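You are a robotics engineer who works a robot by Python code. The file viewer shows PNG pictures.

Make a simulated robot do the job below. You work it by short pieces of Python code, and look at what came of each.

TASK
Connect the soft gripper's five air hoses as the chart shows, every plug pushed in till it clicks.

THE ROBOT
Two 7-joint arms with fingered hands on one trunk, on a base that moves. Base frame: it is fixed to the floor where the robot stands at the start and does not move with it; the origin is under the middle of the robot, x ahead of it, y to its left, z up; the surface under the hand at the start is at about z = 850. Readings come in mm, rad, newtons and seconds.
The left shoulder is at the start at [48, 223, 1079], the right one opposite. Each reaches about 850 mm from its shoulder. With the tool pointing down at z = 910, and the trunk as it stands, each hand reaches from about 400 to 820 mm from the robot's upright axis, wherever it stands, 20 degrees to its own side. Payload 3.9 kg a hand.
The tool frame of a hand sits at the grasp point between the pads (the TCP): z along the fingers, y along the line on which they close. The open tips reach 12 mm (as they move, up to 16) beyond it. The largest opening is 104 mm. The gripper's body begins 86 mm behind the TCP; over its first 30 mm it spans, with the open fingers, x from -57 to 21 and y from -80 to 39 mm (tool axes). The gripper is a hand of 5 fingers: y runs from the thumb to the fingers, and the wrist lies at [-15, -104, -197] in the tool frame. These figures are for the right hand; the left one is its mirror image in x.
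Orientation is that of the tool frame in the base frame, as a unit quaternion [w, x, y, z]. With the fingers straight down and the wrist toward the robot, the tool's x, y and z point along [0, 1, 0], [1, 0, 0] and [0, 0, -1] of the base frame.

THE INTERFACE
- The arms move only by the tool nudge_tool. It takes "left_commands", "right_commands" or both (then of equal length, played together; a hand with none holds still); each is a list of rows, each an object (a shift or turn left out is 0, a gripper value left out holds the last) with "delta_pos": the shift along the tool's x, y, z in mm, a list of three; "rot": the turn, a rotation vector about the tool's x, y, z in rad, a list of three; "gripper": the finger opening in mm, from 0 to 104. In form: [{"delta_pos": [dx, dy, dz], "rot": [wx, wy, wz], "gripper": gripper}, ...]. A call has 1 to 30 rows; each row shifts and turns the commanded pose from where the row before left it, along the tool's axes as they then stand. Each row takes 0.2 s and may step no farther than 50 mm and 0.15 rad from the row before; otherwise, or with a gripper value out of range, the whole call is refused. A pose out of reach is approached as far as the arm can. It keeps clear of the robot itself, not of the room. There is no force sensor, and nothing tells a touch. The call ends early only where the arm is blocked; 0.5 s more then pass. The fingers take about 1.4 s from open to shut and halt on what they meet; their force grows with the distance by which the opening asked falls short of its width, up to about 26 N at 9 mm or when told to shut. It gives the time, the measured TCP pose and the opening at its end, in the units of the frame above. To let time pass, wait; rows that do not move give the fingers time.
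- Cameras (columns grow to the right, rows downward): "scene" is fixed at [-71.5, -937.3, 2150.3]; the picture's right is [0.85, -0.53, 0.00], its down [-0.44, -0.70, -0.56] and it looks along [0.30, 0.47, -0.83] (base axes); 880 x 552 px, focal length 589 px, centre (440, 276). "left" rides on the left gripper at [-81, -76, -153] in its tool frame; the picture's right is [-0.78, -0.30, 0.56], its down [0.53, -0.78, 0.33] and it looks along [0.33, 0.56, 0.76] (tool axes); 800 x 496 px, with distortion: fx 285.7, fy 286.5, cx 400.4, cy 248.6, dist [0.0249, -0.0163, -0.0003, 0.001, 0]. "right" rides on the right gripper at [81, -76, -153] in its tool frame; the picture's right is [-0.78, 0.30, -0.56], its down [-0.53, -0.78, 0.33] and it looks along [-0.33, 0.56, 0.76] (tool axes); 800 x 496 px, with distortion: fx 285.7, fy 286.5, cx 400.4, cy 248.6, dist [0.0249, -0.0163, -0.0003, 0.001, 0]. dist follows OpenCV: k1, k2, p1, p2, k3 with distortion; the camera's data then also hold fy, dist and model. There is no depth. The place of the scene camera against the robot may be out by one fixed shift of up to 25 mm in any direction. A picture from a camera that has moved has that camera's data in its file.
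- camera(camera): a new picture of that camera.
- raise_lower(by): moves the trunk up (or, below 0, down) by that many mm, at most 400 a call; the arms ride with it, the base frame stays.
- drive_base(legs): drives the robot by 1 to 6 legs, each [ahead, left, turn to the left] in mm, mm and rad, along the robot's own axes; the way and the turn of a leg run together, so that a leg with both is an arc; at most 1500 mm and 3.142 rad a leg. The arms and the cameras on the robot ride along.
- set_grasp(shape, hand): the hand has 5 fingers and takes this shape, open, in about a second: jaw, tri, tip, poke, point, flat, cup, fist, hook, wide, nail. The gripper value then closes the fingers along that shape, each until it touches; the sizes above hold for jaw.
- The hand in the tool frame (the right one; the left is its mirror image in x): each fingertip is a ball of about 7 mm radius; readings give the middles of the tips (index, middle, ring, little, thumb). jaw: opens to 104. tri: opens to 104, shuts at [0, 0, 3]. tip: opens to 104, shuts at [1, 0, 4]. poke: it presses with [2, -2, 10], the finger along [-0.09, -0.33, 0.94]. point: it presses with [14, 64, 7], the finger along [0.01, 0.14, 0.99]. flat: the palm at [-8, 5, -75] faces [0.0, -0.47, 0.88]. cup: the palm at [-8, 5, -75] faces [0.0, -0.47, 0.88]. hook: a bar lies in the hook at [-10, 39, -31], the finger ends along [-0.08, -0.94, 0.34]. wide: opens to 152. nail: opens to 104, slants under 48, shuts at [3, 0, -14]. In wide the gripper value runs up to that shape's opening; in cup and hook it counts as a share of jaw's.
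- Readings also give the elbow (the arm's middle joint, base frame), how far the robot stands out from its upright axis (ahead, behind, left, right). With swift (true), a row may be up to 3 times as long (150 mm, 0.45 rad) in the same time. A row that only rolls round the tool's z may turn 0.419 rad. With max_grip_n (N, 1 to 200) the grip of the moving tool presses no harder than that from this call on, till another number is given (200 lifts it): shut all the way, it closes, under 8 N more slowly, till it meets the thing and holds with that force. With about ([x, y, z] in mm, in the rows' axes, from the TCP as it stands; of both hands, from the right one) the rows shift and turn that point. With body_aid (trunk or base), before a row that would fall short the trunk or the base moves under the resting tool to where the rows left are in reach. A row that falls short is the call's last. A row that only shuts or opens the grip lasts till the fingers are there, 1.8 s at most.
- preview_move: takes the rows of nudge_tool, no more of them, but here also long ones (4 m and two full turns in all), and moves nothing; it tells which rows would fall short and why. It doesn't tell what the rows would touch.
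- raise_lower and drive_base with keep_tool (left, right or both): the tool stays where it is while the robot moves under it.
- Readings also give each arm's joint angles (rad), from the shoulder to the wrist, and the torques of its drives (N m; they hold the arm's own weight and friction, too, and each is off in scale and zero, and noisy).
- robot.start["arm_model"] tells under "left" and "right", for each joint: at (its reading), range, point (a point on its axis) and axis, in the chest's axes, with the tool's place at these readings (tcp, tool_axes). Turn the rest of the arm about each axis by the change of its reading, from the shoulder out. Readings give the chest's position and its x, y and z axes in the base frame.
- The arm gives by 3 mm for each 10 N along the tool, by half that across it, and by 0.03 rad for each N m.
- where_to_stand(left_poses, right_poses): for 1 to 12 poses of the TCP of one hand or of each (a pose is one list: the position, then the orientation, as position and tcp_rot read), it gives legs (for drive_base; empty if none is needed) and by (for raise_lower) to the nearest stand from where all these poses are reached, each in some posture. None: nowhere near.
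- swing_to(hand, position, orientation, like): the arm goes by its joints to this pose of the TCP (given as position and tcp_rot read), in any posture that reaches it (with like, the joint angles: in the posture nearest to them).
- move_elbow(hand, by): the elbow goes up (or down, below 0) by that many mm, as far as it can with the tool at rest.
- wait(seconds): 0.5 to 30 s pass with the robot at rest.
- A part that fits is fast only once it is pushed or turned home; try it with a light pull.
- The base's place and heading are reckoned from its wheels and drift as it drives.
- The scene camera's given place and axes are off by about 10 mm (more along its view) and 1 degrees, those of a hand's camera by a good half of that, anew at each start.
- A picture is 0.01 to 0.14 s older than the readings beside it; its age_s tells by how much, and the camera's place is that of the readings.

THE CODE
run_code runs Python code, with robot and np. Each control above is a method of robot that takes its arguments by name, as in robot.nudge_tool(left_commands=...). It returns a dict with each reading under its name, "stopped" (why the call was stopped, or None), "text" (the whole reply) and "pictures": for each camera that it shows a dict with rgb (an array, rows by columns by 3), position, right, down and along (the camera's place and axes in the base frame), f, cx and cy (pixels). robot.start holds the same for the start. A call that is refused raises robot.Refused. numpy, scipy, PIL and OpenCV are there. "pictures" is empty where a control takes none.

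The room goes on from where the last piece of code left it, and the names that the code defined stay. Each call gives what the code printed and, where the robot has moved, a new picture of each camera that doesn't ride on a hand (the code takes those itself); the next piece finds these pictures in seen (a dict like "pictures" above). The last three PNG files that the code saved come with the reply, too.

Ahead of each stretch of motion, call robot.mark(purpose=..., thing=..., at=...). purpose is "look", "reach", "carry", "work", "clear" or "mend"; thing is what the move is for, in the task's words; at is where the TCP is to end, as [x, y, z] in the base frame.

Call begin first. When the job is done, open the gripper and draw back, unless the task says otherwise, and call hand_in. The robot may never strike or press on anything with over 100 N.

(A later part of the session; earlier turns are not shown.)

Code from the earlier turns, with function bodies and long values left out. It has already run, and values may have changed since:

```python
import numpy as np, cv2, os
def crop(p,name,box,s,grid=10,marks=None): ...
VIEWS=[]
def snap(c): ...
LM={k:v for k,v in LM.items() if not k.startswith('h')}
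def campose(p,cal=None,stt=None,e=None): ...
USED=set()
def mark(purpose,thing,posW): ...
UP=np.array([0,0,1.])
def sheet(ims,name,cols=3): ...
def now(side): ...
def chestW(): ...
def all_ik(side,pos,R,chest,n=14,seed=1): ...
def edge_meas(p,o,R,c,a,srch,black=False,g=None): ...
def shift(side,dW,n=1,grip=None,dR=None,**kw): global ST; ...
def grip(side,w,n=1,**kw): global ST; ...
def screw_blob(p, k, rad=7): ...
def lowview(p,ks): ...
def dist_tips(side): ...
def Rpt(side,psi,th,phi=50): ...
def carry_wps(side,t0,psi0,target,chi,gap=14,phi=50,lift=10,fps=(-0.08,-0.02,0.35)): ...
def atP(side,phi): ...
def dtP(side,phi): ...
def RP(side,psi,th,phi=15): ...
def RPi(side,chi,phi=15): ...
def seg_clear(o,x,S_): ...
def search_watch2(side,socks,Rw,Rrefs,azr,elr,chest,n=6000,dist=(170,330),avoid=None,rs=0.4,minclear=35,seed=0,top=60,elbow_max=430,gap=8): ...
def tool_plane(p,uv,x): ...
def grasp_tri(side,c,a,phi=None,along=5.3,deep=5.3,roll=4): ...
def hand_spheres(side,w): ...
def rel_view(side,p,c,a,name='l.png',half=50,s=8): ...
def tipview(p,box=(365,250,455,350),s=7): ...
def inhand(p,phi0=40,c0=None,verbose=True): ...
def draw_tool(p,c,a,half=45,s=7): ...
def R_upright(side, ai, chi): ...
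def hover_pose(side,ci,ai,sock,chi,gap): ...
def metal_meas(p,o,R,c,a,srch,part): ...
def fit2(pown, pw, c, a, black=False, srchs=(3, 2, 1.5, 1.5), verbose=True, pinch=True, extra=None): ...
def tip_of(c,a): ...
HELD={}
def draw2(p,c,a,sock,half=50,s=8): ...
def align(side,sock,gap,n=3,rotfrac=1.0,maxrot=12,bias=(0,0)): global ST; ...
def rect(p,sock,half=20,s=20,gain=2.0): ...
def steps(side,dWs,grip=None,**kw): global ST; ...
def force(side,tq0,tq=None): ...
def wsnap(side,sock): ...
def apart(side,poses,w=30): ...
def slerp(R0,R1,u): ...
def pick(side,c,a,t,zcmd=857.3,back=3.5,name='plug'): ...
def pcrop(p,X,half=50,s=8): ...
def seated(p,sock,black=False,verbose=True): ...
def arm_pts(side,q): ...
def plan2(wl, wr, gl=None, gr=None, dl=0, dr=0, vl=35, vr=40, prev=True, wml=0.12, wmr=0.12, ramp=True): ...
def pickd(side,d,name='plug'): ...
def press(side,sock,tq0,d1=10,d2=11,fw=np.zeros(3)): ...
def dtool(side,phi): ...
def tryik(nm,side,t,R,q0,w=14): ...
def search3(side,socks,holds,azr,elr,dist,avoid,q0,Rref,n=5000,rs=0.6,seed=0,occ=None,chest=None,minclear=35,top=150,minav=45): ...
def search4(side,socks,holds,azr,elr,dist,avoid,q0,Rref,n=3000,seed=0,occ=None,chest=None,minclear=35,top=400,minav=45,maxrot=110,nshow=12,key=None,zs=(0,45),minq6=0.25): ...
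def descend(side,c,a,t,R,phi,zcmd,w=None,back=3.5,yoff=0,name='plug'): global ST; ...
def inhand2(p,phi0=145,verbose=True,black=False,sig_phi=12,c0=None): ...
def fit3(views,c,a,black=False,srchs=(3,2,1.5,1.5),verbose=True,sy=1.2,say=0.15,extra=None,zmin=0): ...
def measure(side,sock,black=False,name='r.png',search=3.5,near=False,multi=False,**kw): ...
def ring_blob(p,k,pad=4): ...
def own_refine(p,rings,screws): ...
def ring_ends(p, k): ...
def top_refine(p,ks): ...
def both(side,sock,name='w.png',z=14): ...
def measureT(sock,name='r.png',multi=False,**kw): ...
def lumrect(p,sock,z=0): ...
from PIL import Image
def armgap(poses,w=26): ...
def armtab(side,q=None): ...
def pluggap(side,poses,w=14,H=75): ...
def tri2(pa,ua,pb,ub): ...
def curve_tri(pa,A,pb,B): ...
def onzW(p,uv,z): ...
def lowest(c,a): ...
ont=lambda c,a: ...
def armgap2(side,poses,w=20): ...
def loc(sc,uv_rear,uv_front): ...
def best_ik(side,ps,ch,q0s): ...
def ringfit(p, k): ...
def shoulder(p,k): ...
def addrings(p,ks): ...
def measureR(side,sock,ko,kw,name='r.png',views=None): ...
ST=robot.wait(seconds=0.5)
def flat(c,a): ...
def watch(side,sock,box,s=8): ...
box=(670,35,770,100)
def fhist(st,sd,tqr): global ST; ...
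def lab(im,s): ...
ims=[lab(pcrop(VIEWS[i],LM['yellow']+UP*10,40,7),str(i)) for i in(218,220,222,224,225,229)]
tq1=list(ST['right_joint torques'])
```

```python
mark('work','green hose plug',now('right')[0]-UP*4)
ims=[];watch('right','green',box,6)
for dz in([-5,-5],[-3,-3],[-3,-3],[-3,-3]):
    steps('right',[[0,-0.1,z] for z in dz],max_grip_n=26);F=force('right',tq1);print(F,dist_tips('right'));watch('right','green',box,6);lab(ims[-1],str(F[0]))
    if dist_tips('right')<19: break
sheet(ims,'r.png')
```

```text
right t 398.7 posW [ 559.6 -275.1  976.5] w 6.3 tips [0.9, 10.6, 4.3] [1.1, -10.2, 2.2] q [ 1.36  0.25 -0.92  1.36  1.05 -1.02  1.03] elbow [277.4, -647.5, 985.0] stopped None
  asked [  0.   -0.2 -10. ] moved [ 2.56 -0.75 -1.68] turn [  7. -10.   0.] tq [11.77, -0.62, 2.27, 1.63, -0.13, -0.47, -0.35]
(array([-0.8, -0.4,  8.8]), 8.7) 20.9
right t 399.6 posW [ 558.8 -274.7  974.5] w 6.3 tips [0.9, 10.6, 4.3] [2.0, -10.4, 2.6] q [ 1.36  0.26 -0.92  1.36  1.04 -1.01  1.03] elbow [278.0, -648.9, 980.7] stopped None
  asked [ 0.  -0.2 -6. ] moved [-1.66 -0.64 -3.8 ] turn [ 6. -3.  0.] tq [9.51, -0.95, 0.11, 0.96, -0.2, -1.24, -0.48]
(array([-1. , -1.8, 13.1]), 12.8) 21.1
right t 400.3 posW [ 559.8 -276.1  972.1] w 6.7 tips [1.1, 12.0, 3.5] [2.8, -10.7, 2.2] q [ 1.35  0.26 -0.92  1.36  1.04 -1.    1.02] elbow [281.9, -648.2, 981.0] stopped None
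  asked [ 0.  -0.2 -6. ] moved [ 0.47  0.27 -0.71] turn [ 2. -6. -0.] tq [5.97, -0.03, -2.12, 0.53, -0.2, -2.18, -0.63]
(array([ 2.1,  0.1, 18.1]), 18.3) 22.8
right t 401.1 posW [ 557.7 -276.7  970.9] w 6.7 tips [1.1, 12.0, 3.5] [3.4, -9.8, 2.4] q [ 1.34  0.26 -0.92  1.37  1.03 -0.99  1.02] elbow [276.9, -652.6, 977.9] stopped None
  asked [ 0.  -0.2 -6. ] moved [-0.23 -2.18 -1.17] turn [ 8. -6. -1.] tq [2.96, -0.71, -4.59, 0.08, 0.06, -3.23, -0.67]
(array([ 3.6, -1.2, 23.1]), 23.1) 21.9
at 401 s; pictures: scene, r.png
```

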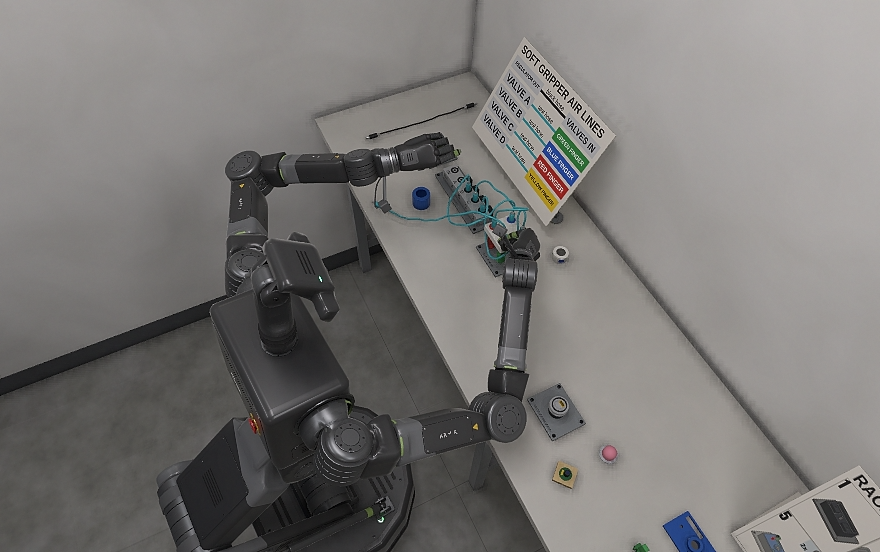

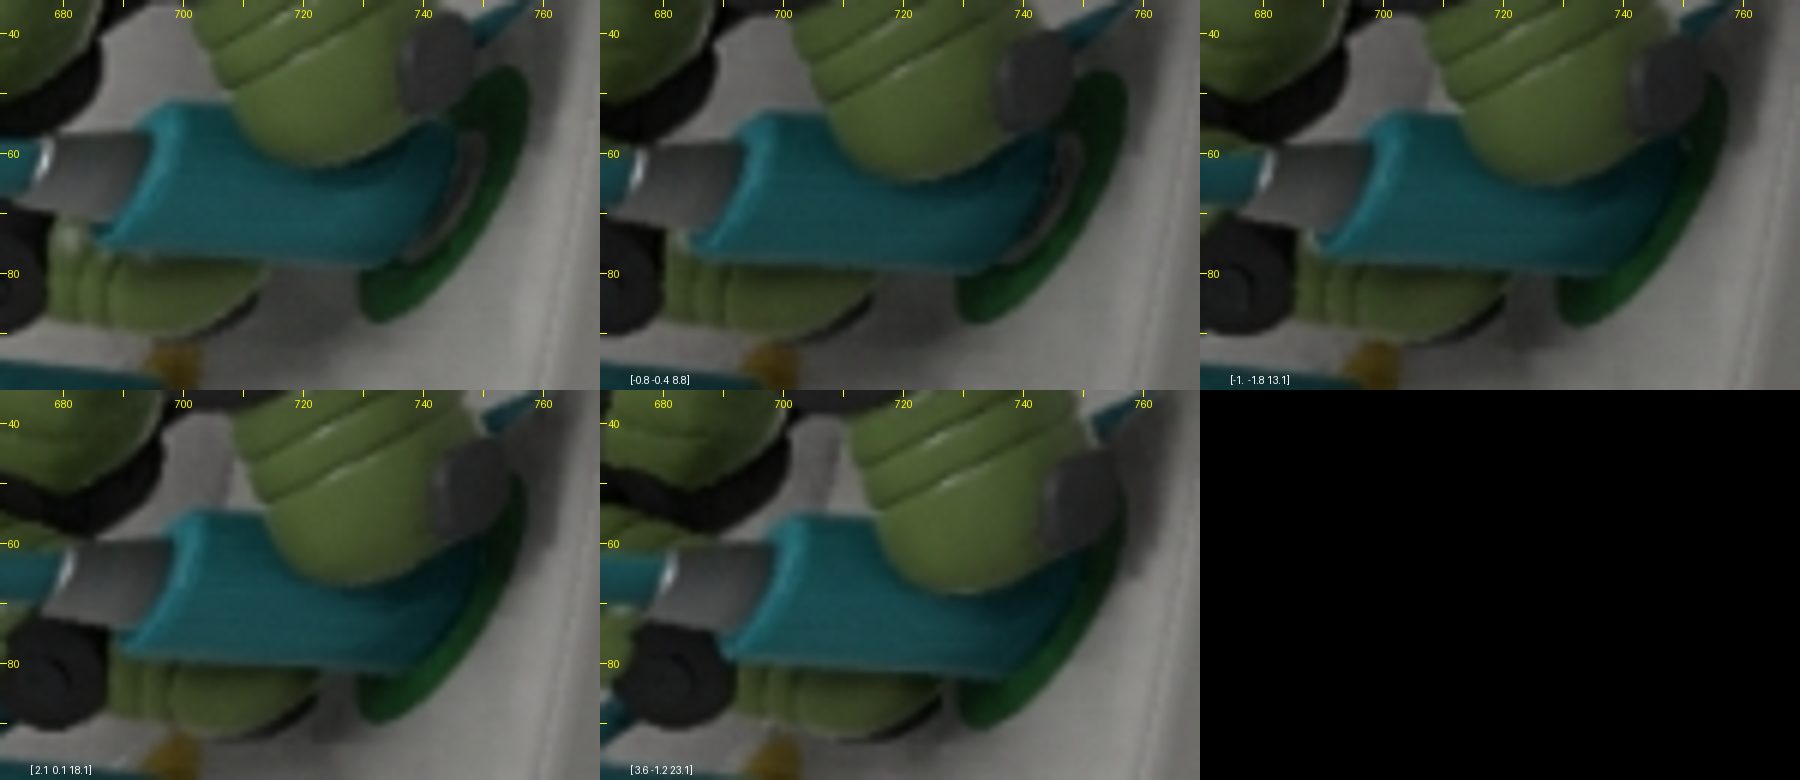

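```python
mark('work','green hose plug',now('right')[0]+UP*8)
ims=[]
def shoulder_px(p,y=62):
    # column of the bright ferrule rim in the watch picture
    g=p['rgb'][50:78,670:690].astype(float).min(2);w=np.clip(g-g.max()*0.6,0,None);return round(670+(w.sum(0)@np.arange(20))/w.sum(),2)
for dz in([8,8,6,4],[2,2],[2,1.5],[2,1.5]):
    steps('right',[[0,0.15,z] for z in dz]);F=force('right',tq1);pw=watch('right','green',box,6);lab(ims[-1],str(F[0]));print(F,dist_tips('right'),shoulder_px(pw))
    if dist_tips('right')<19: break
sheet(ims,'r.png',2)
```

```text
right t 402.3 posW [ 559.3 -275.5  973.9] w 6.0 tips [0.7, 12.1, 5.6] [2.2, -10.8, 1.7] q [ 1.36  0.25 -0.92  1.36  1.04 -1.04  1.03] elbow [279.6, -648.4, 984.7] stopped None
  asked [ 0.   0.6 26. ] moved [0.84 2.56 2.65] turn [-29.  28.  -2.] tq [21.94, -3.17, 8.44, 5.54, 0.2, 2.51, 0.26]
(array([-0.7, -2. , -7.7]), -8.0) 23.3 683.94
right t 403.0 posW [ 558.5 -275.8  976.4] w 5.7 tips [-0.1, 11.7, 3.8] [0.4, -10.0, 2.3] q [ 1.37  0.25 -0.92  1.36  1.04 -1.04  1.03] elbow [281.6, -648.2, 985.2] stopped None
  asked [0.  0.3 4. ] moved [-0.76  0.1   3.35] turn [1. 1. 1.] tq [23.68, -2.78, 10.06, 5.22, 0.22, 3.06, 0.27]
(array([ -2.9,  -1.9, -10.4]), -10.8) 21.8 682.75
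right t 404.5 posW [ 559.5 -273.8  986.1] w 5.7 tips [0.8, 12.1, 4.8] [1.8, -10.3, 1.4] q [ 1.38  0.24 -0.91  1.35  1.05 -1.04  1.03] elbow [283.8, -643.8, 989.3] stopped None
  asked [0.  0.3 3.5] moved [0.37 1.69 9.17] turn [ 8. -7.  0.] tq [15.17, -0.22, 4.46, 2.97, -0.03, 0.42, -0.17]
(array([0.9, 1.9, 3. ]), 3.3) 22.7 677.57
right t 406.2 posW [ 559.6 -271.6  989.2] w 4.9 tips [-0.5, 12.4, 5.1] [2.1, -9.4, 1.9] q [ 1.39  0.24 -0.91  1.35  1.05 -1.05  1.03] elbow [283.2, -645.6, 992.7] stopped None
  asked [0.  0.3 3.5] moved [ 0.19 -0.05  1.68] turn [-1.  3. -0.] tq [17.7, -1.49, 5.87, 3.38, 0.05, 1.02, -0.03]
(array([-1.2, -0.5, -0.6]), -0.7) 22.2 675.02
at 407 s; pictures: scene, r.png
```

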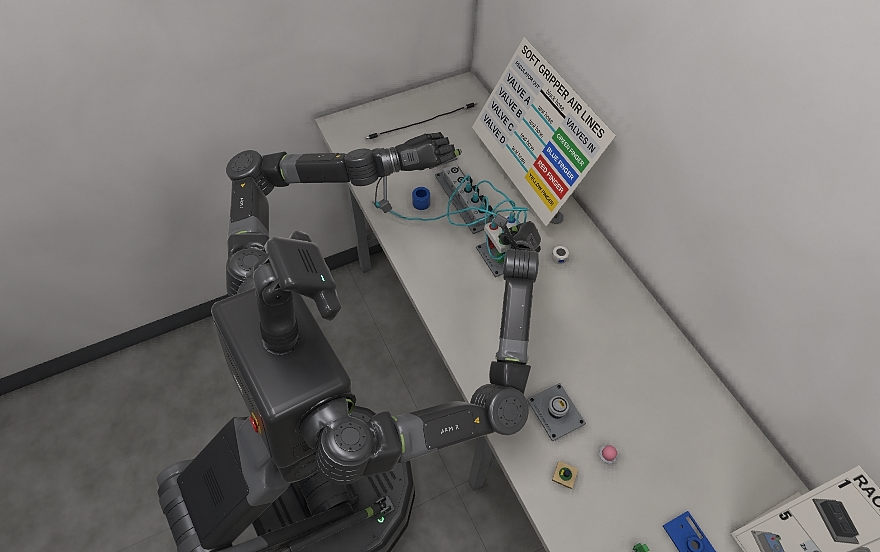

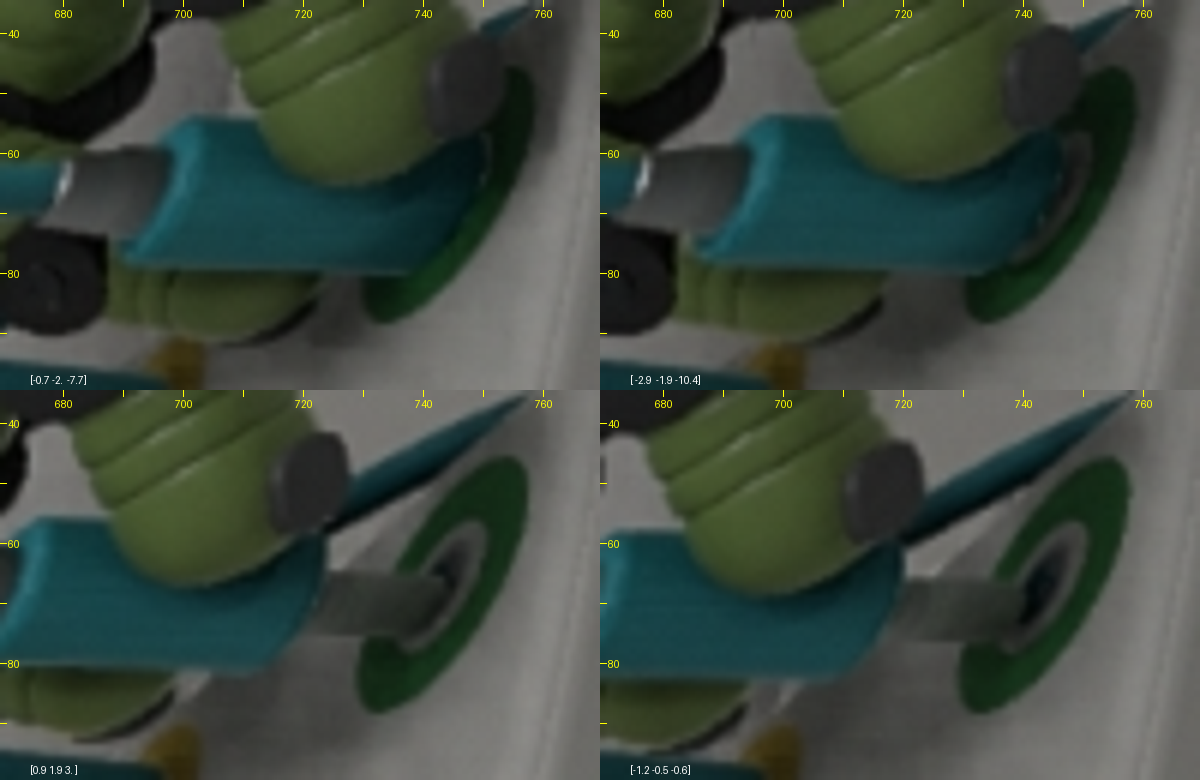

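```python
c,a=measureR('right','green',['red','blue'],['blue','yellow'])
```

```text
view 314 n 8 res [0.2 0.2 0.3 0.9 0.3 0.3 0.2 0.3] e [ 0.9  0.4 -0.2] [-0.22 -0.69  0.82]
  view 315 n 2 res [0.4 0.3] e [-0.4  0.9 -0.2] [ 0.35  0.1  -0.36]
fit n [19, 11, 13, 7] rms 1.07 axis [-0.018 -0.038 -0.999] in tool [0.8 0.5 4.2] phi 44.0 ay -0.054 along 0.5 out 0.5
tip-sock [0.67 2.76 0.98] tilt 2.4 D 22.2 ['OUT', 'IN', 'vs_nr', 'rs_nl', 'gs_nl', 'gs_nr', 'red', 'blue'] ['blue', 'yellow']
at 407 s; pictures: r.png
```

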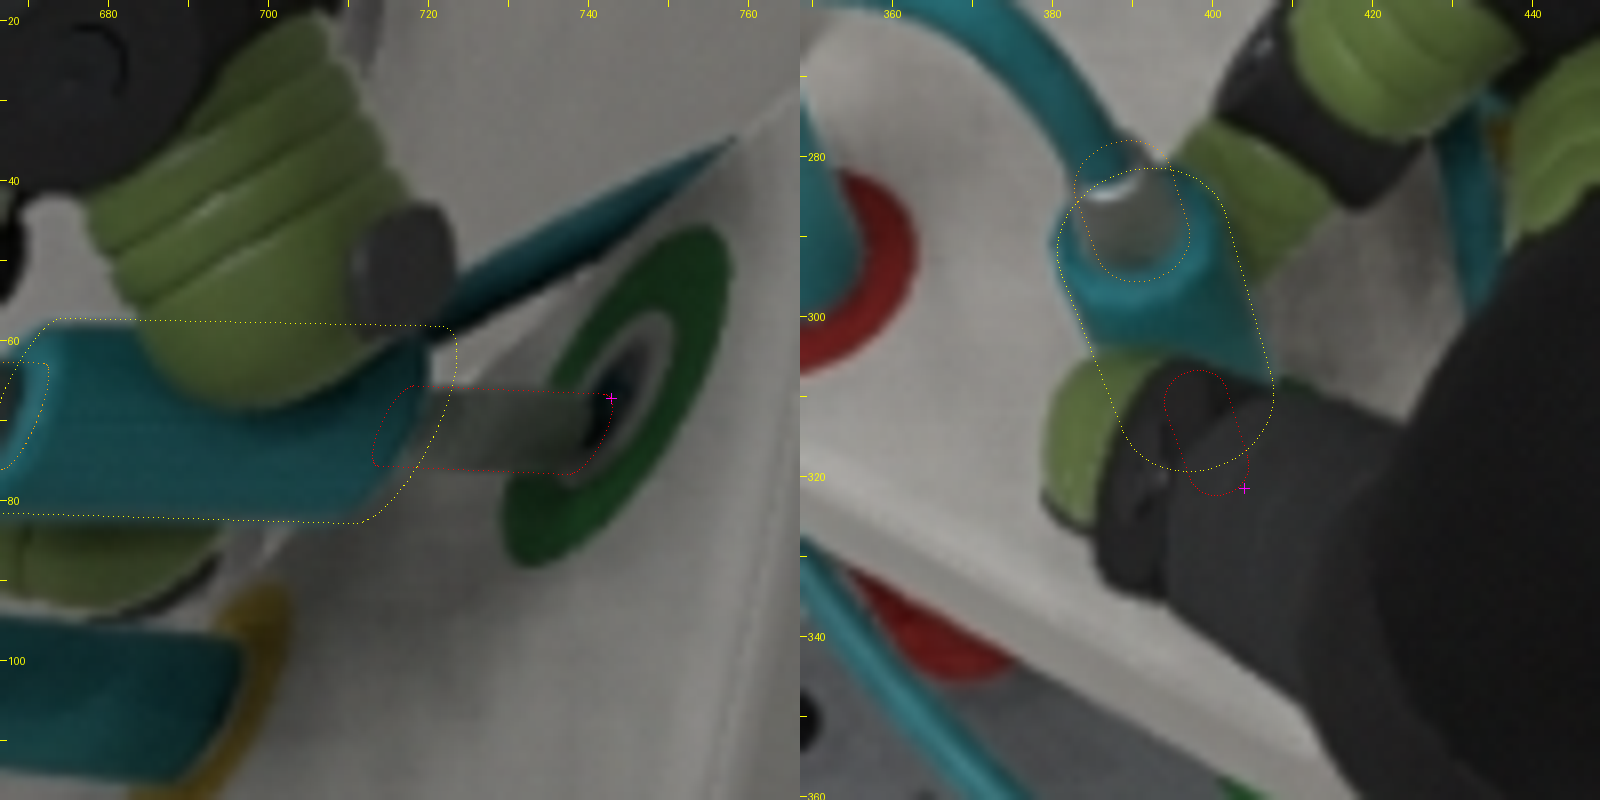

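```python
mark('mend','green hose plug',now('right')[0])
align('right','green',1.0,n=2)
HELD['c']=HELD['c']-HELD['a']*1.5
c,a=measureR('right','green',['red','blue'],['blue','yellow'])
```

```text
align: shift [-0.7 -2.8  0. ] turn [ 2.2 -1.   0. ] {'stand': (17.6, 0, 1)}
right t 407.4 posW [ 559.5 -277.3  988.5] w 4.9 tips [-0.5, 12.4, 5.1] [1.6, -8.8, 1.6] q [ 1.37  0.27 -0.91  1.38  1.06 -1.    1.04] elbow [279.0, -653.4, 984.5] stopped None
  view 316 n 10 res [0.4 0.7 1.9 0.4 0.4 2.6 0.  0.2 0.2 0.3] e [1.5 0.5 1.1] [ 1.54 -0.79  0.2 ]
  view 317 n 2 res [0.7 0.6] e [0.1 0.9 0.3] [-0.04  0.42 -0.64]
fit n [17, 22, 13, 12] rms 1.09 axis [-0.005 -0.021 -1.   ] in tool [1.6 0.9 3.6] phi 42.7 ay -0.061 along -0.6 out 0.9
tip-sock [ 0.9  -0.46  2.  ] tilt 1.2 D 21.6 ['OUT', 'IN', 'vs_nl', 'rs_nl', 'rs_nr', 'rs_fr', 'gs_nl', 'gs_nr', 'red', 'blue'] ['blue', 'yellow']
at 408 s; pictures: scene, r.png
```

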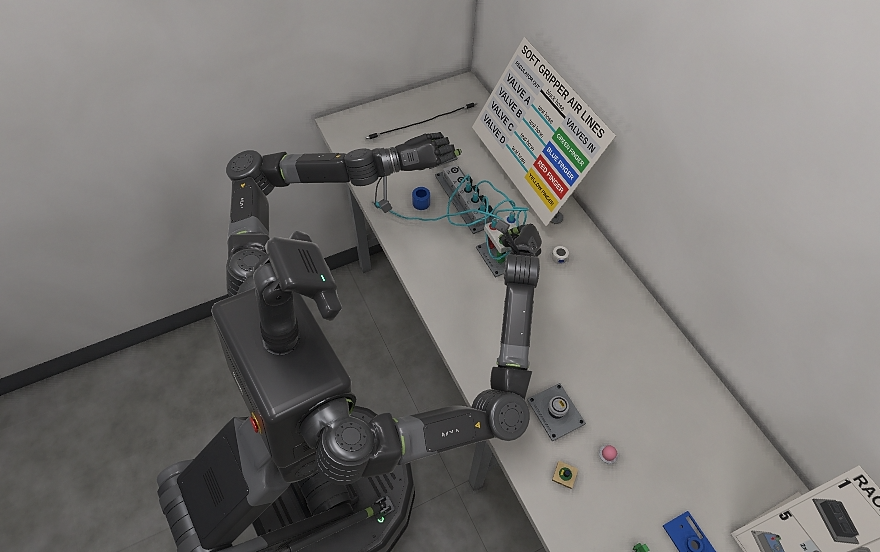

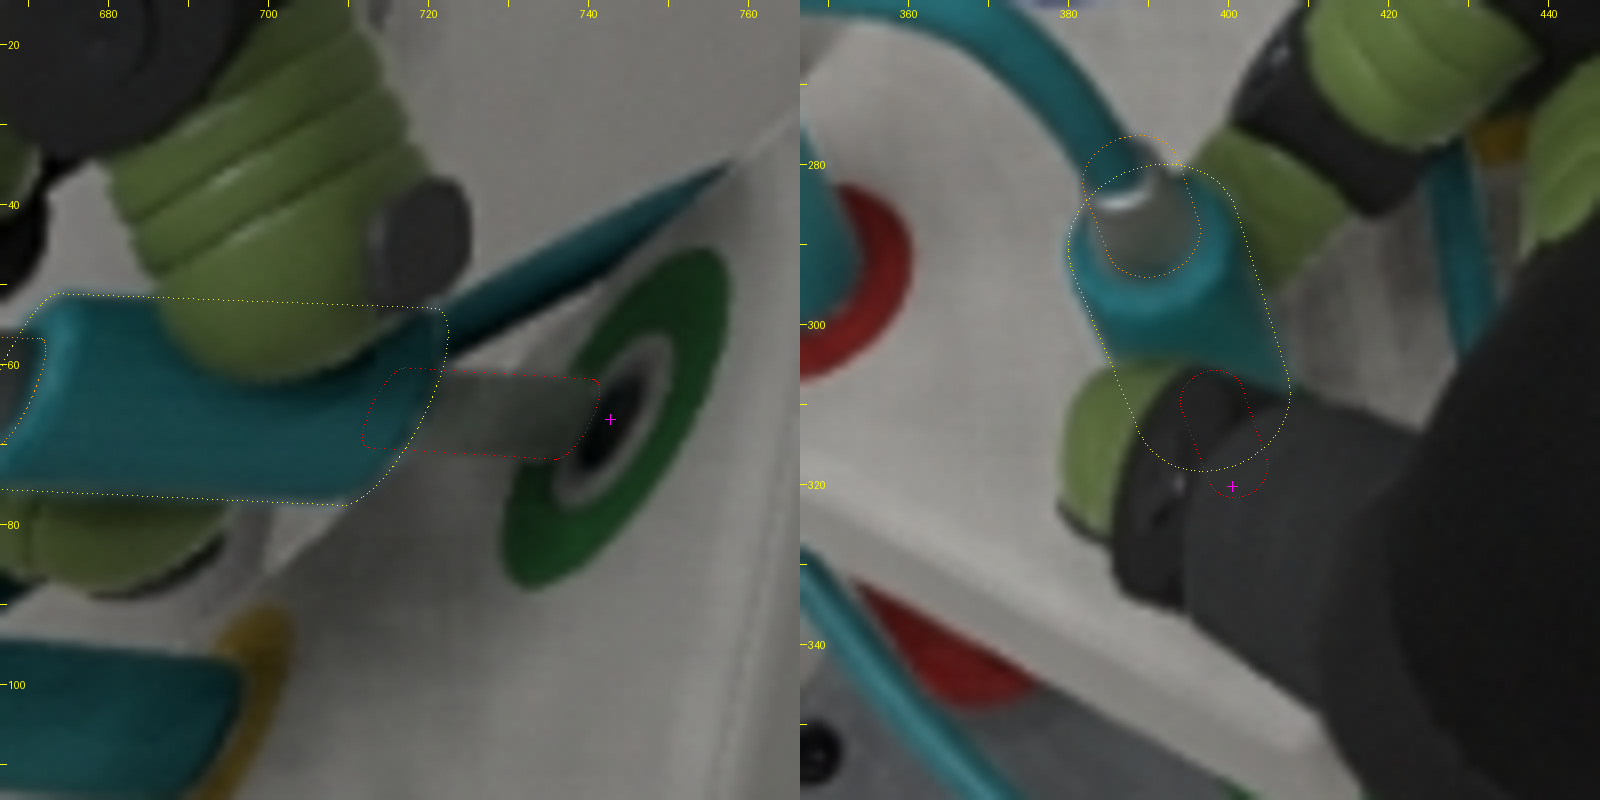

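```python
tq0=list(ST['right_joint torques'])
mark('work','green hose plug',now('right')[0]-UP*14.5)
ims=[]
def depth_px(p):
    # column of the plug body's top edge (first teal pixel after the grey ferrule) and of the ring's near edge
    im=p['rgb'].astype(float);teal=(im[...,1]+im[...,2])/2-im[...,0]
    row=teal[62:67,640:740].mean(0);lo=np.where(row<8)[0];i=lo[lo<70].max() if (lo<70).any() else 0
    x=640+i+np.clip((25-row[i])/(row[i+2]-row[i]+1e-6)*2,0,3)
    g=(im[...,1]-im[...,0])[52:56,745:765].mean(0);j=np.where(g>8)[0].max();xr=745+j+(g[j]-8)/(g[j]-g[j+1]+1e-6)
    return round(x,1),round(xr,1),round(xr-x,1)
for k,dz in enumerate(([-4,-4],[-3,-3],[-2,-2],[-2,-2],[-2,-2],[-2,-2],[-2,-2])):
    steps('right',[[-0.3*(k==0),0.15*(k==0),z] for z in dz]);F=force('right',tq0);pw=watch('right','green',box,6);lab(ims[-1],str(F[0]));print('>>',F,dist_tips('right'),depth_px(pw))
    if dist_tips('right')<19 or (k==0 and F[1]>5.5): break
sheet(ims,'r.png',3)
```

```text
right t 408.3 posW [ 556.4 -276.2  982.2] w 4.9 tips [1.5, 12.1, 4.4] [1.6, -8.8, 1.6] q [ 1.36  0.27 -0.91  1.38  1.05 -0.99  1.04] elbow [275.9, -651.8, 981.8] stopped None
  asked [-0.6  0.3 -8. ] moved [-1.28 -0.96 -4.37] turn [ 3. -2. -1.] tq [15.47, -0.21, 4.83, 2.75, -0.13, 0.64, -0.15]
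>> (array([0.9, 2. , 2.9]), 3.2) 21.1 (np.float64(679.8), np.float64(757.6), np.float64(77.8))
right t 409.4 posW [ 557.8 -275.8  979.9] w 4.8 tips [1.5, 12.1, 4.4] [1.5, -8.7, 1.6] q [ 1.35  0.27 -0.91  1.39  1.05 -0.98  1.04] elbow [278.2, -656.3, 979.8] stopped None
  asked [ 0.  0. -6.] moved [ 0.89  0.68 -4.79] turn [ 4. -3.  1.] tq [13.1, -0.13, 3.14, 2.0, -0.17, -0.22, -0.29]
>> (array([1.1, 1.6, 6.9]), 7.1) 21.0 (np.float64(686.7), np.float64(757.3), np.float64(70.6))
right t 410.2 posW [ 558.8 -275.6  977.1] w 4.8 tips [1.5, 12.1, 4.4] [1.5, -8.7, 1.6] q [ 1.34  0.27 -0.91  1.38  1.05 -0.98  1.03] elbow [275.4, -655.2, 975.5] stopped None
  asked [ 0.  0. -4.] moved [ 0.84 -0.63 -0.83] turn [ 3. -4. -2.] tq [11.43, -0.11, 1.89, 1.09, -0.35, -0.69, -0.4]
>> (array([-0.3,  0.4, 10. ]), 10.0) 21.0 (np.float64(689.0), np.float64(757.2), np.float64(68.2))
right t 411.1 posW [ 558.3 -276.8  972.1] w 4.8 tips [1.5, 12.1, 4.4] [1.5, -8.7, 1.6] q [ 1.33  0.28 -0.92  1.39  1.04 -0.97  1.04] elbow [278.2, -653.8, 974.1] stopped None
  asked [ 0.  0. -4.] moved [-1.46 -0.98 -5.64] turn [-1.  1. -1.] tq [12.15, -0.78, 1.7, 1.69, -0.08, -0.73, -0.38]
>> (array([ 1. , -0. ,  9.1]), 9.2) 21.0 (np.float64(697.7), np.float64(756.1), np.float64(58.4))
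right t 412.1 posW [ 557.9 -276.4  971.3] w 4.9 tips [1.5, 13.4, 4.8] [2.5, -9.3, 2.2] q [ 1.33  0.28 -0.91  1.39  1.04 -0.96  1.03] elbow [275.0, -658.0, 973.3] stopped None
  asked [ 0.  0. -4.] moved [1.16 0.44 0.05] turn [ 3. -5.  0.] tq [9.12, -0.38, 0.18, 1.93, -0.02, -1.46, -0.39]
Traceback (most recent call last):
  File "code261", line 12, in <module>
    steps('right',[[-0.3*(k==0),0.15*(k==0),z] for z in dz]);F=force('right',tq0);pw=watch('right','green',box,6);lab(ims[-1],str(F[0]));print('>>',F,dist_tips('right'),depth_px(pw))
                                                                                                                                                                         ~~~~~~~~^^^^
  File "code261", line 9, in depth_px
    g=(im[...,1]-im[...,0])[52:56,745:765].mean(0);j=np.where(g>8)[0].max();xr=745+j+(g[j]-8)/(g[j]-g[j+1]+1e-6)
                                                     ~~~~~~~~~~~~~~~~~~~~^^
ValueError: zero-size array to reduction operation maximum which has no identity
at 412 s; pictures: scene
```

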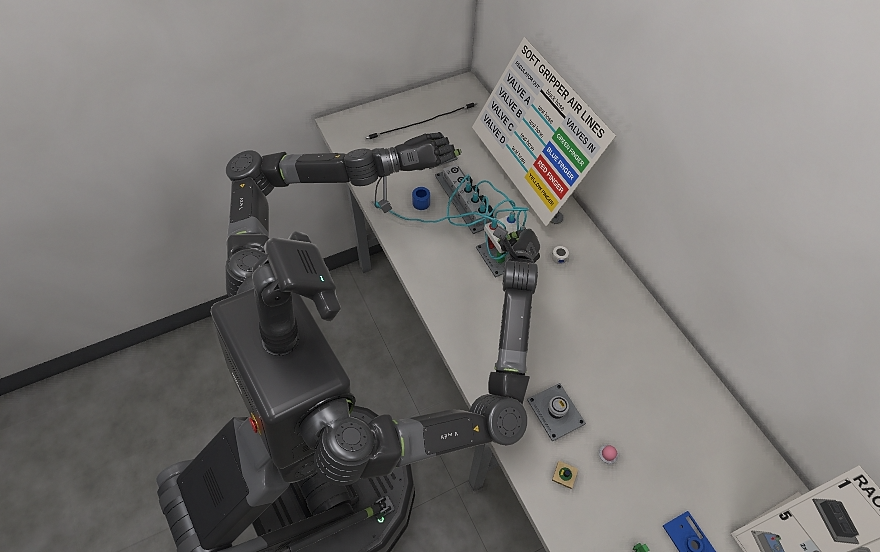

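```python
print(force('right',tq0));sheet(ims,'r.png',3)
```

```text
(array([ 4.9,  1.8, 12.7]), 13.2)
at 412 s; pictures: r.png
```

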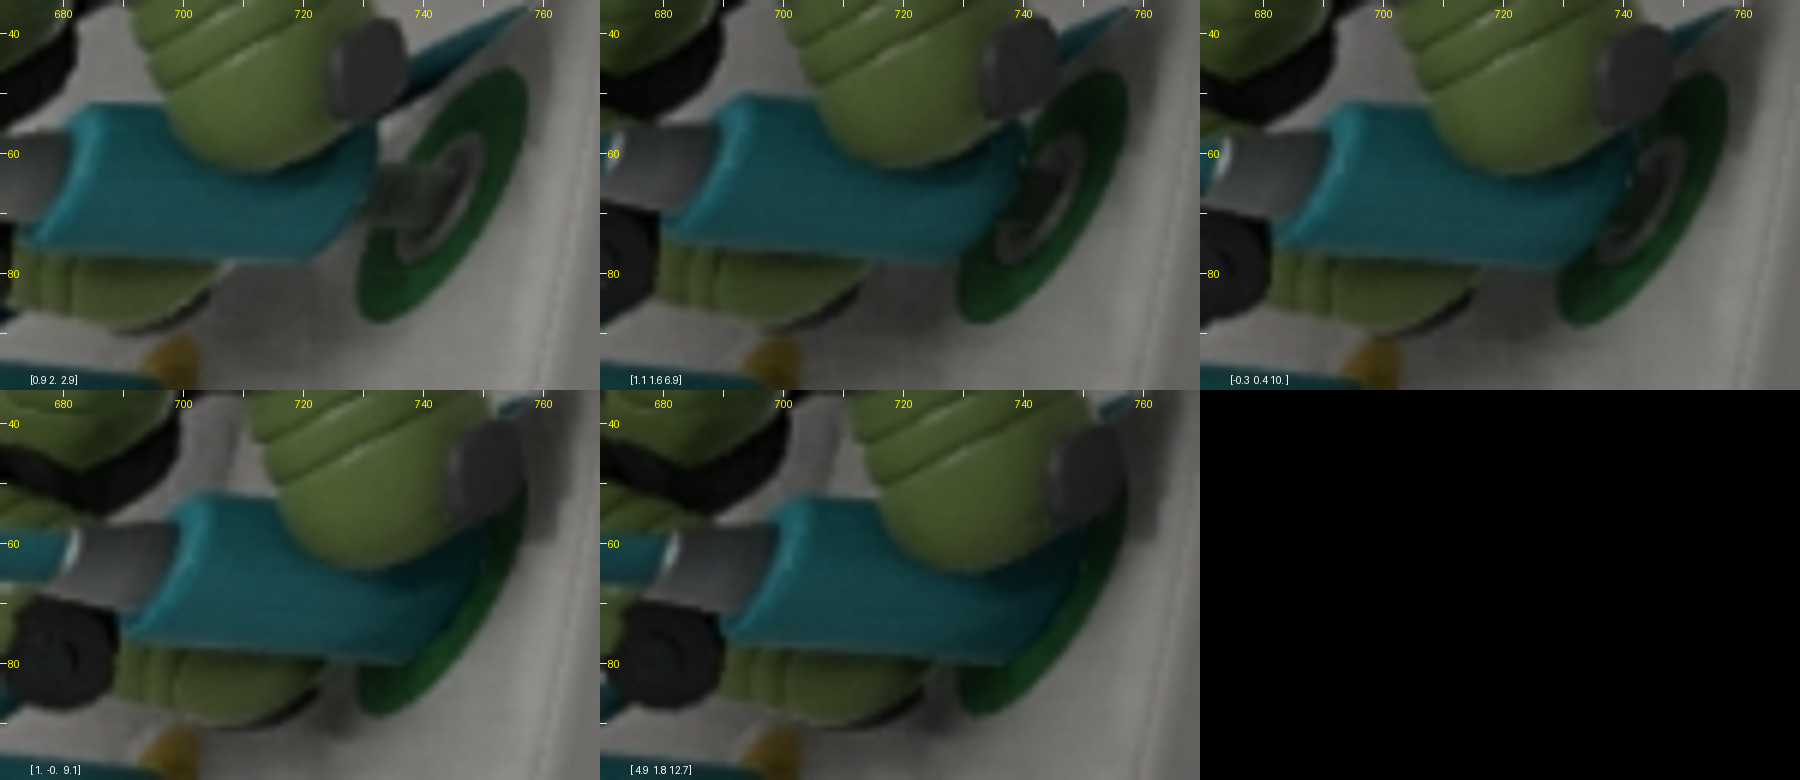

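```python
ims=[]
for dz in([-3,-3],[8,8,5,3],[2,1.5]):
    steps('right',[[0,0.1*np.sign(z),z] for z in dz]);F=force('right',tq0);pw=watch('right','green',box,6);lab(ims[-1],str(F[0]));print('>>',F,dist_tips('right'))
    if dist_tips('right')<19: break
sheet(ims,'r.png',3)
```

```text
right t 412.7 posW [ 557.3 -277.2  971. ] w 4.9 tips [1.5, 13.4, 4.8] [2.5, -9.3, 2.2] q [ 1.32  0.28 -0.91  1.39  1.04 -0.96  1.03] elbow [277.2, -658.3, 971.3] stopped None
  asked [ 0.  -0.2 -6. ] moved [-0.51 -0.6  -0.13] turn [ 5. -4.  1.] tq [5.79, 0.72, -1.96, 0.47, -0.32, -2.41, -0.67]
>> (array([ 4.5,  2.4, 18.3]), 18.8) 22.9
right t 414.0 posW [ 557.1 -276.   977.8] w 4.8 tips [-0.5, 12.7, 4.8] [-0.7, -9.5, 1.4] q [ 1.35  0.27 -0.91  1.39  1.04 -1.    1.04] elbow [275.9, -653.3, 976.3] stopped None
  asked [ 0.   0.4 24. ] moved [0.29 2.33 4.51] turn [-20.  19.  -0.] tq [23.4, -2.01, 10.24, 5.58, 0.14, 3.08, 0.29]
>> (array([  0.3,   0.9, -10.3]), -10.2) 22.5
right t 415.7 posW [ 557.8 -275.8  983. ] w 4.5 tips [1.5, 12.2, 5.0] [0.8, -8.8, 2.2] q [ 1.35  0.27 -0.9   1.39  1.05 -1.    1.04] elbow [280.8, -654.4, 979.6] stopped None
  asked [0.  0.2 3.5] moved [-1.7  -1.74  7.01] turn [ 6. -2.  1.] tq [15.75, 0.06, 5.16, 3.27, -0.09, 0.66, -0.16]
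>> (array([2.7, 3.4, 2. ]), 2.5) 21.2
at 416 s; pictures: scene, r.png
```

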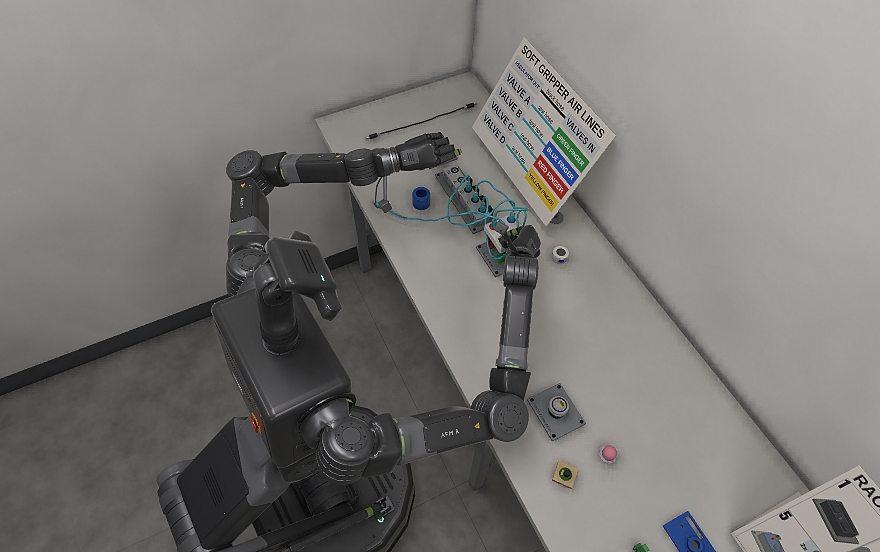

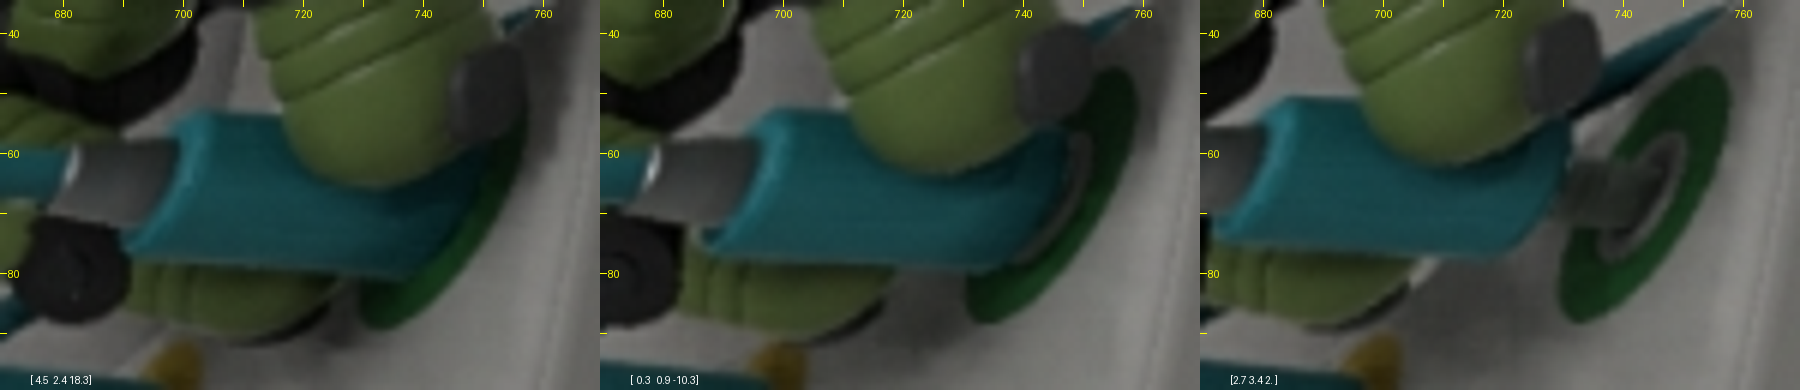

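```python
ims=[]
mark('work','green hose plug',now('right')[0]-UP*11)
for dz in([-5,-5,-5,-5,-4],[5,5,3]):
    steps('right',[[0.15*(z<0),0.15*(z<0),z] for z in dz]);F=force('right',tq0);pw=watch('right','green',box,6);lab(ims[-1],str(F[0]));print('>>',F,dist_tips('right'))
sheet(ims,'r.png',3)
```

```text
right t 417.0 posW [ 558.1 -276.5  971.4] w 4.6 tips [1.1, 12.2, 4.4] [2.4, -8.3, 1.2] q [ 1.32  0.27 -0.9   1.38  1.04 -0.96  1.02] elbow [276.3, -653.1, 970.5] stopped None
  asked [  0.8   0.8 -24. ] moved [  2.02   0.25 -12.63] turn [ 12. -16.   1.] tq [6.89, 0.57, -1.28, 0.21, -0.6, -1.79, -0.56]
>> (array([ 1.7,  0.9, 17. ]), 17.2) 20.8
right t 418.0 posW [ 557.4 -276.3  972.6] w 4.5 tips [1.1, 12.2, 4.4] [2.4, -8.7, 2.7] q [ 1.33  0.27 -0.9   1.38  1.04 -0.99  1.03] elbow [278.3, -653.0, 973.1] stopped None
  asked [ 0.  0. 13.] moved [-0.34 -1.05  1.97] turn [-13.  10.  -2.] tq [14.74, -0.41, 4.18, 2.91, -0.27, 0.37, -0.09]
>> (array([1.8, 1.8, 4. ]), 4.3) 21.0
at 418 s; pictures: scene, r.png
```

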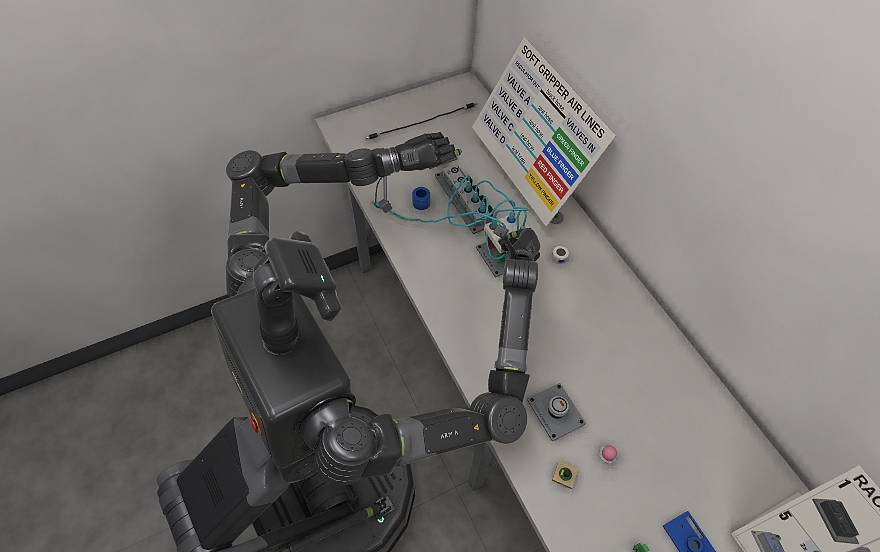

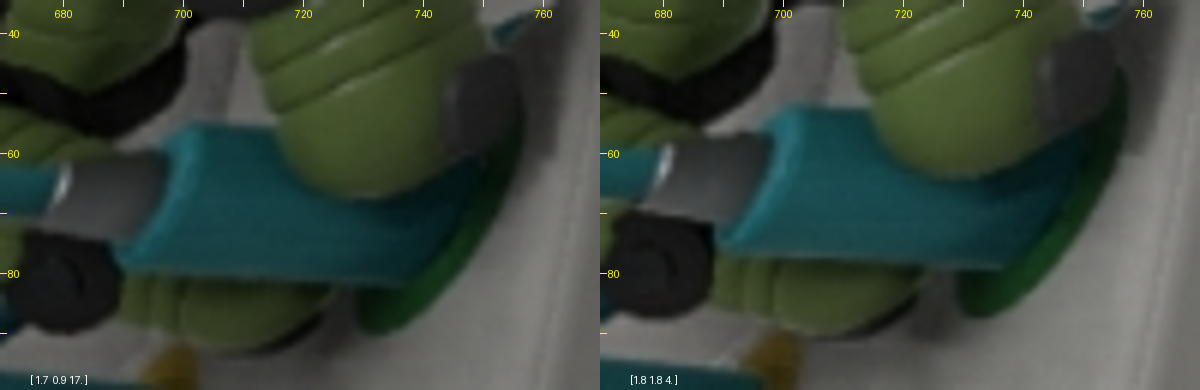

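```python
ims=[]
steps('right',[[0,0,4],[0,0,3]]);F=force('right',tq0);pw=watch('right','green',box,6);lab(ims[-1],str(F[0]));print('>>',F,dist_tips('right'))
sv=[p for p in VIEWS if p['cam']=='right' and p.get('state') and abs(p['state']['t']-361)<0.2][0];print(sv['id'],campose(sv)[0])
sheet([ims[0],crop(sv,None,(480,10,570,80),9)],'r.png',3)
```

```text
right t 418.6 posW [ 559.1 -275.8  974.3] w 4.5 tips [-0.3, 11.7, 5.5] [0.5, -9.1, 1.9] q [ 1.34  0.26 -0.9   1.38  1.04 -1.    1.03] elbow [276.2, -654.2, 977.7] stopped None
  asked [0 0 7] moved [0.95 0.84 1.05] turn [-7.  8. -0.] tq [20.48, -1.2, 8.03, 4.25, -0.26, 2.05, 0.18]
>> (array([-0.5,  1. , -5. ]), -4.9) 21.1
271 [ 329.14  -251.613  973.248]
at 419 s; pictures: scene, r.png
```

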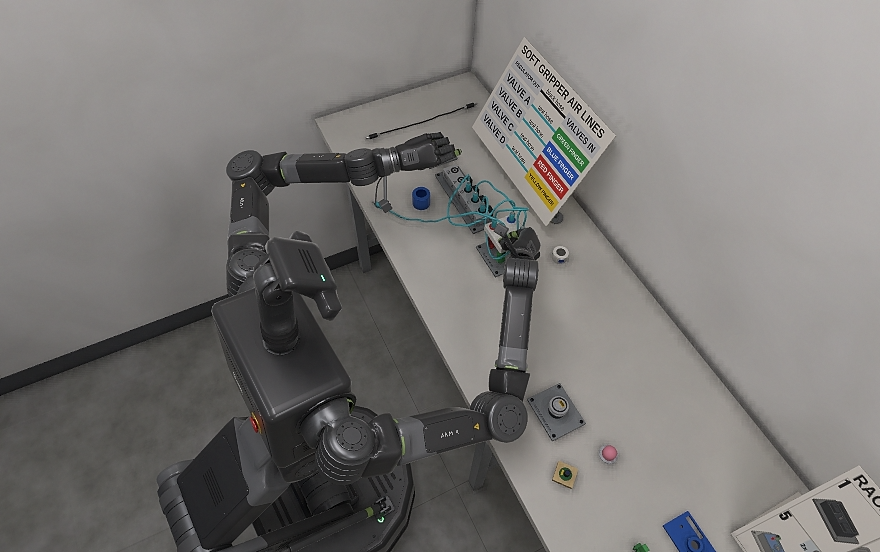

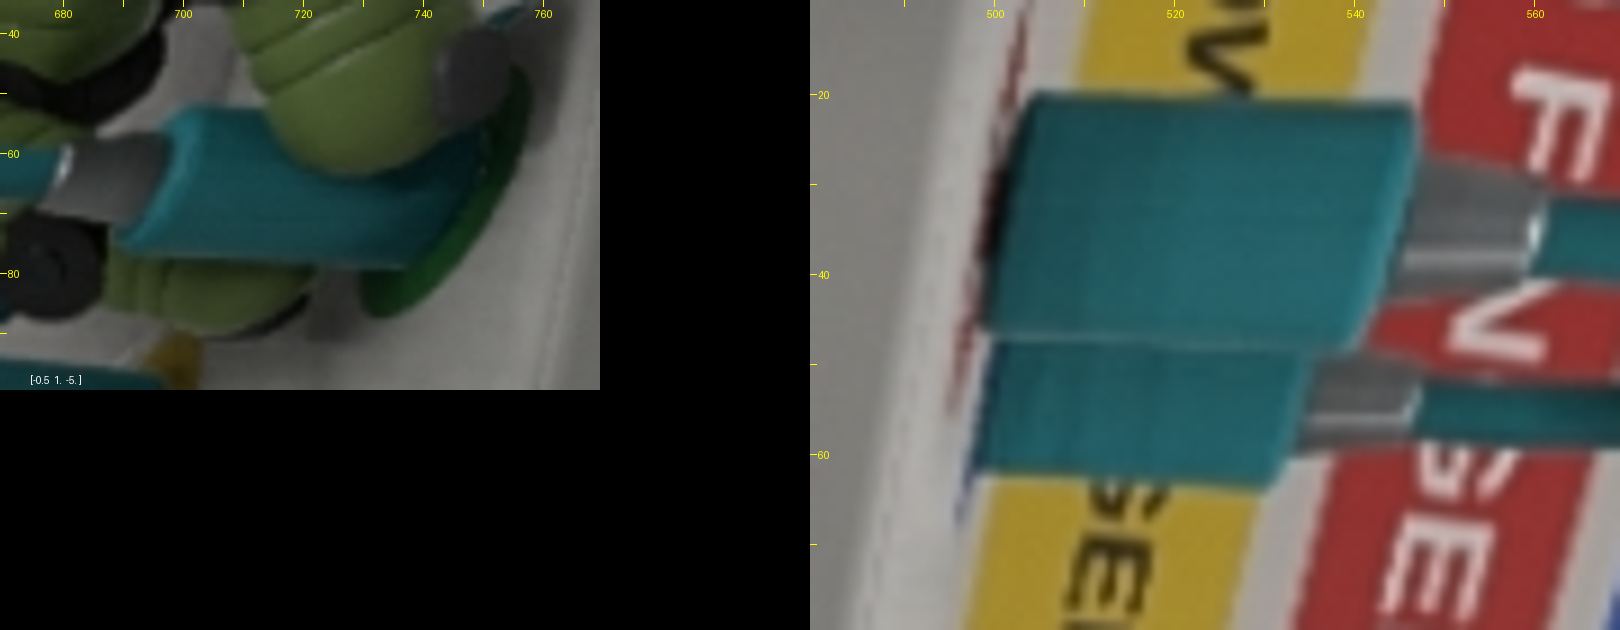

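```python
t,R=now('right');mark('clear','green hose plug',t+[3,-28,22])
steps('right',[[0,0,-4],[0,0,0],[0,0,0],[0.5,-5,4],[1.2,-11,10],[1.3,-12,12]],grip=[0,12,24,26,26,26]);USED.add('green')
sc=snap('scene');pr=snap('right');pl=snap('left')
Image.fromarray(pr['rgb']).resize((1600,992),Image.BICUBIC).save('r.png')
Image.fromarray(pl['rgb']).resize((1600,992),Image.BICUBIC).save('l.png')
crop(sc,'s.png',(340,150,570,300),7)
```

```text
right t 421.1 posW [ 561.3 -305.1 1002.8] w 27.5 tips [-0.9, 19.5, 3.3] [-0.1, -21.4, 3.1] q [ 1.38  0.32 -0.88  1.39  1.12 -1.03  1.  ] elbow [275.7, -670.4, 991.5] stopped None
  asked [  3. -28.  22.] moved [  1.55 -26.14  28.53] turn [ 7. -3. -2.] tq [16.93, -0.98, 5.85, 3.52, 0.04, 1.07, -0.03]
at 421 s; pictures: scene, r.png, l.png, s.png
```

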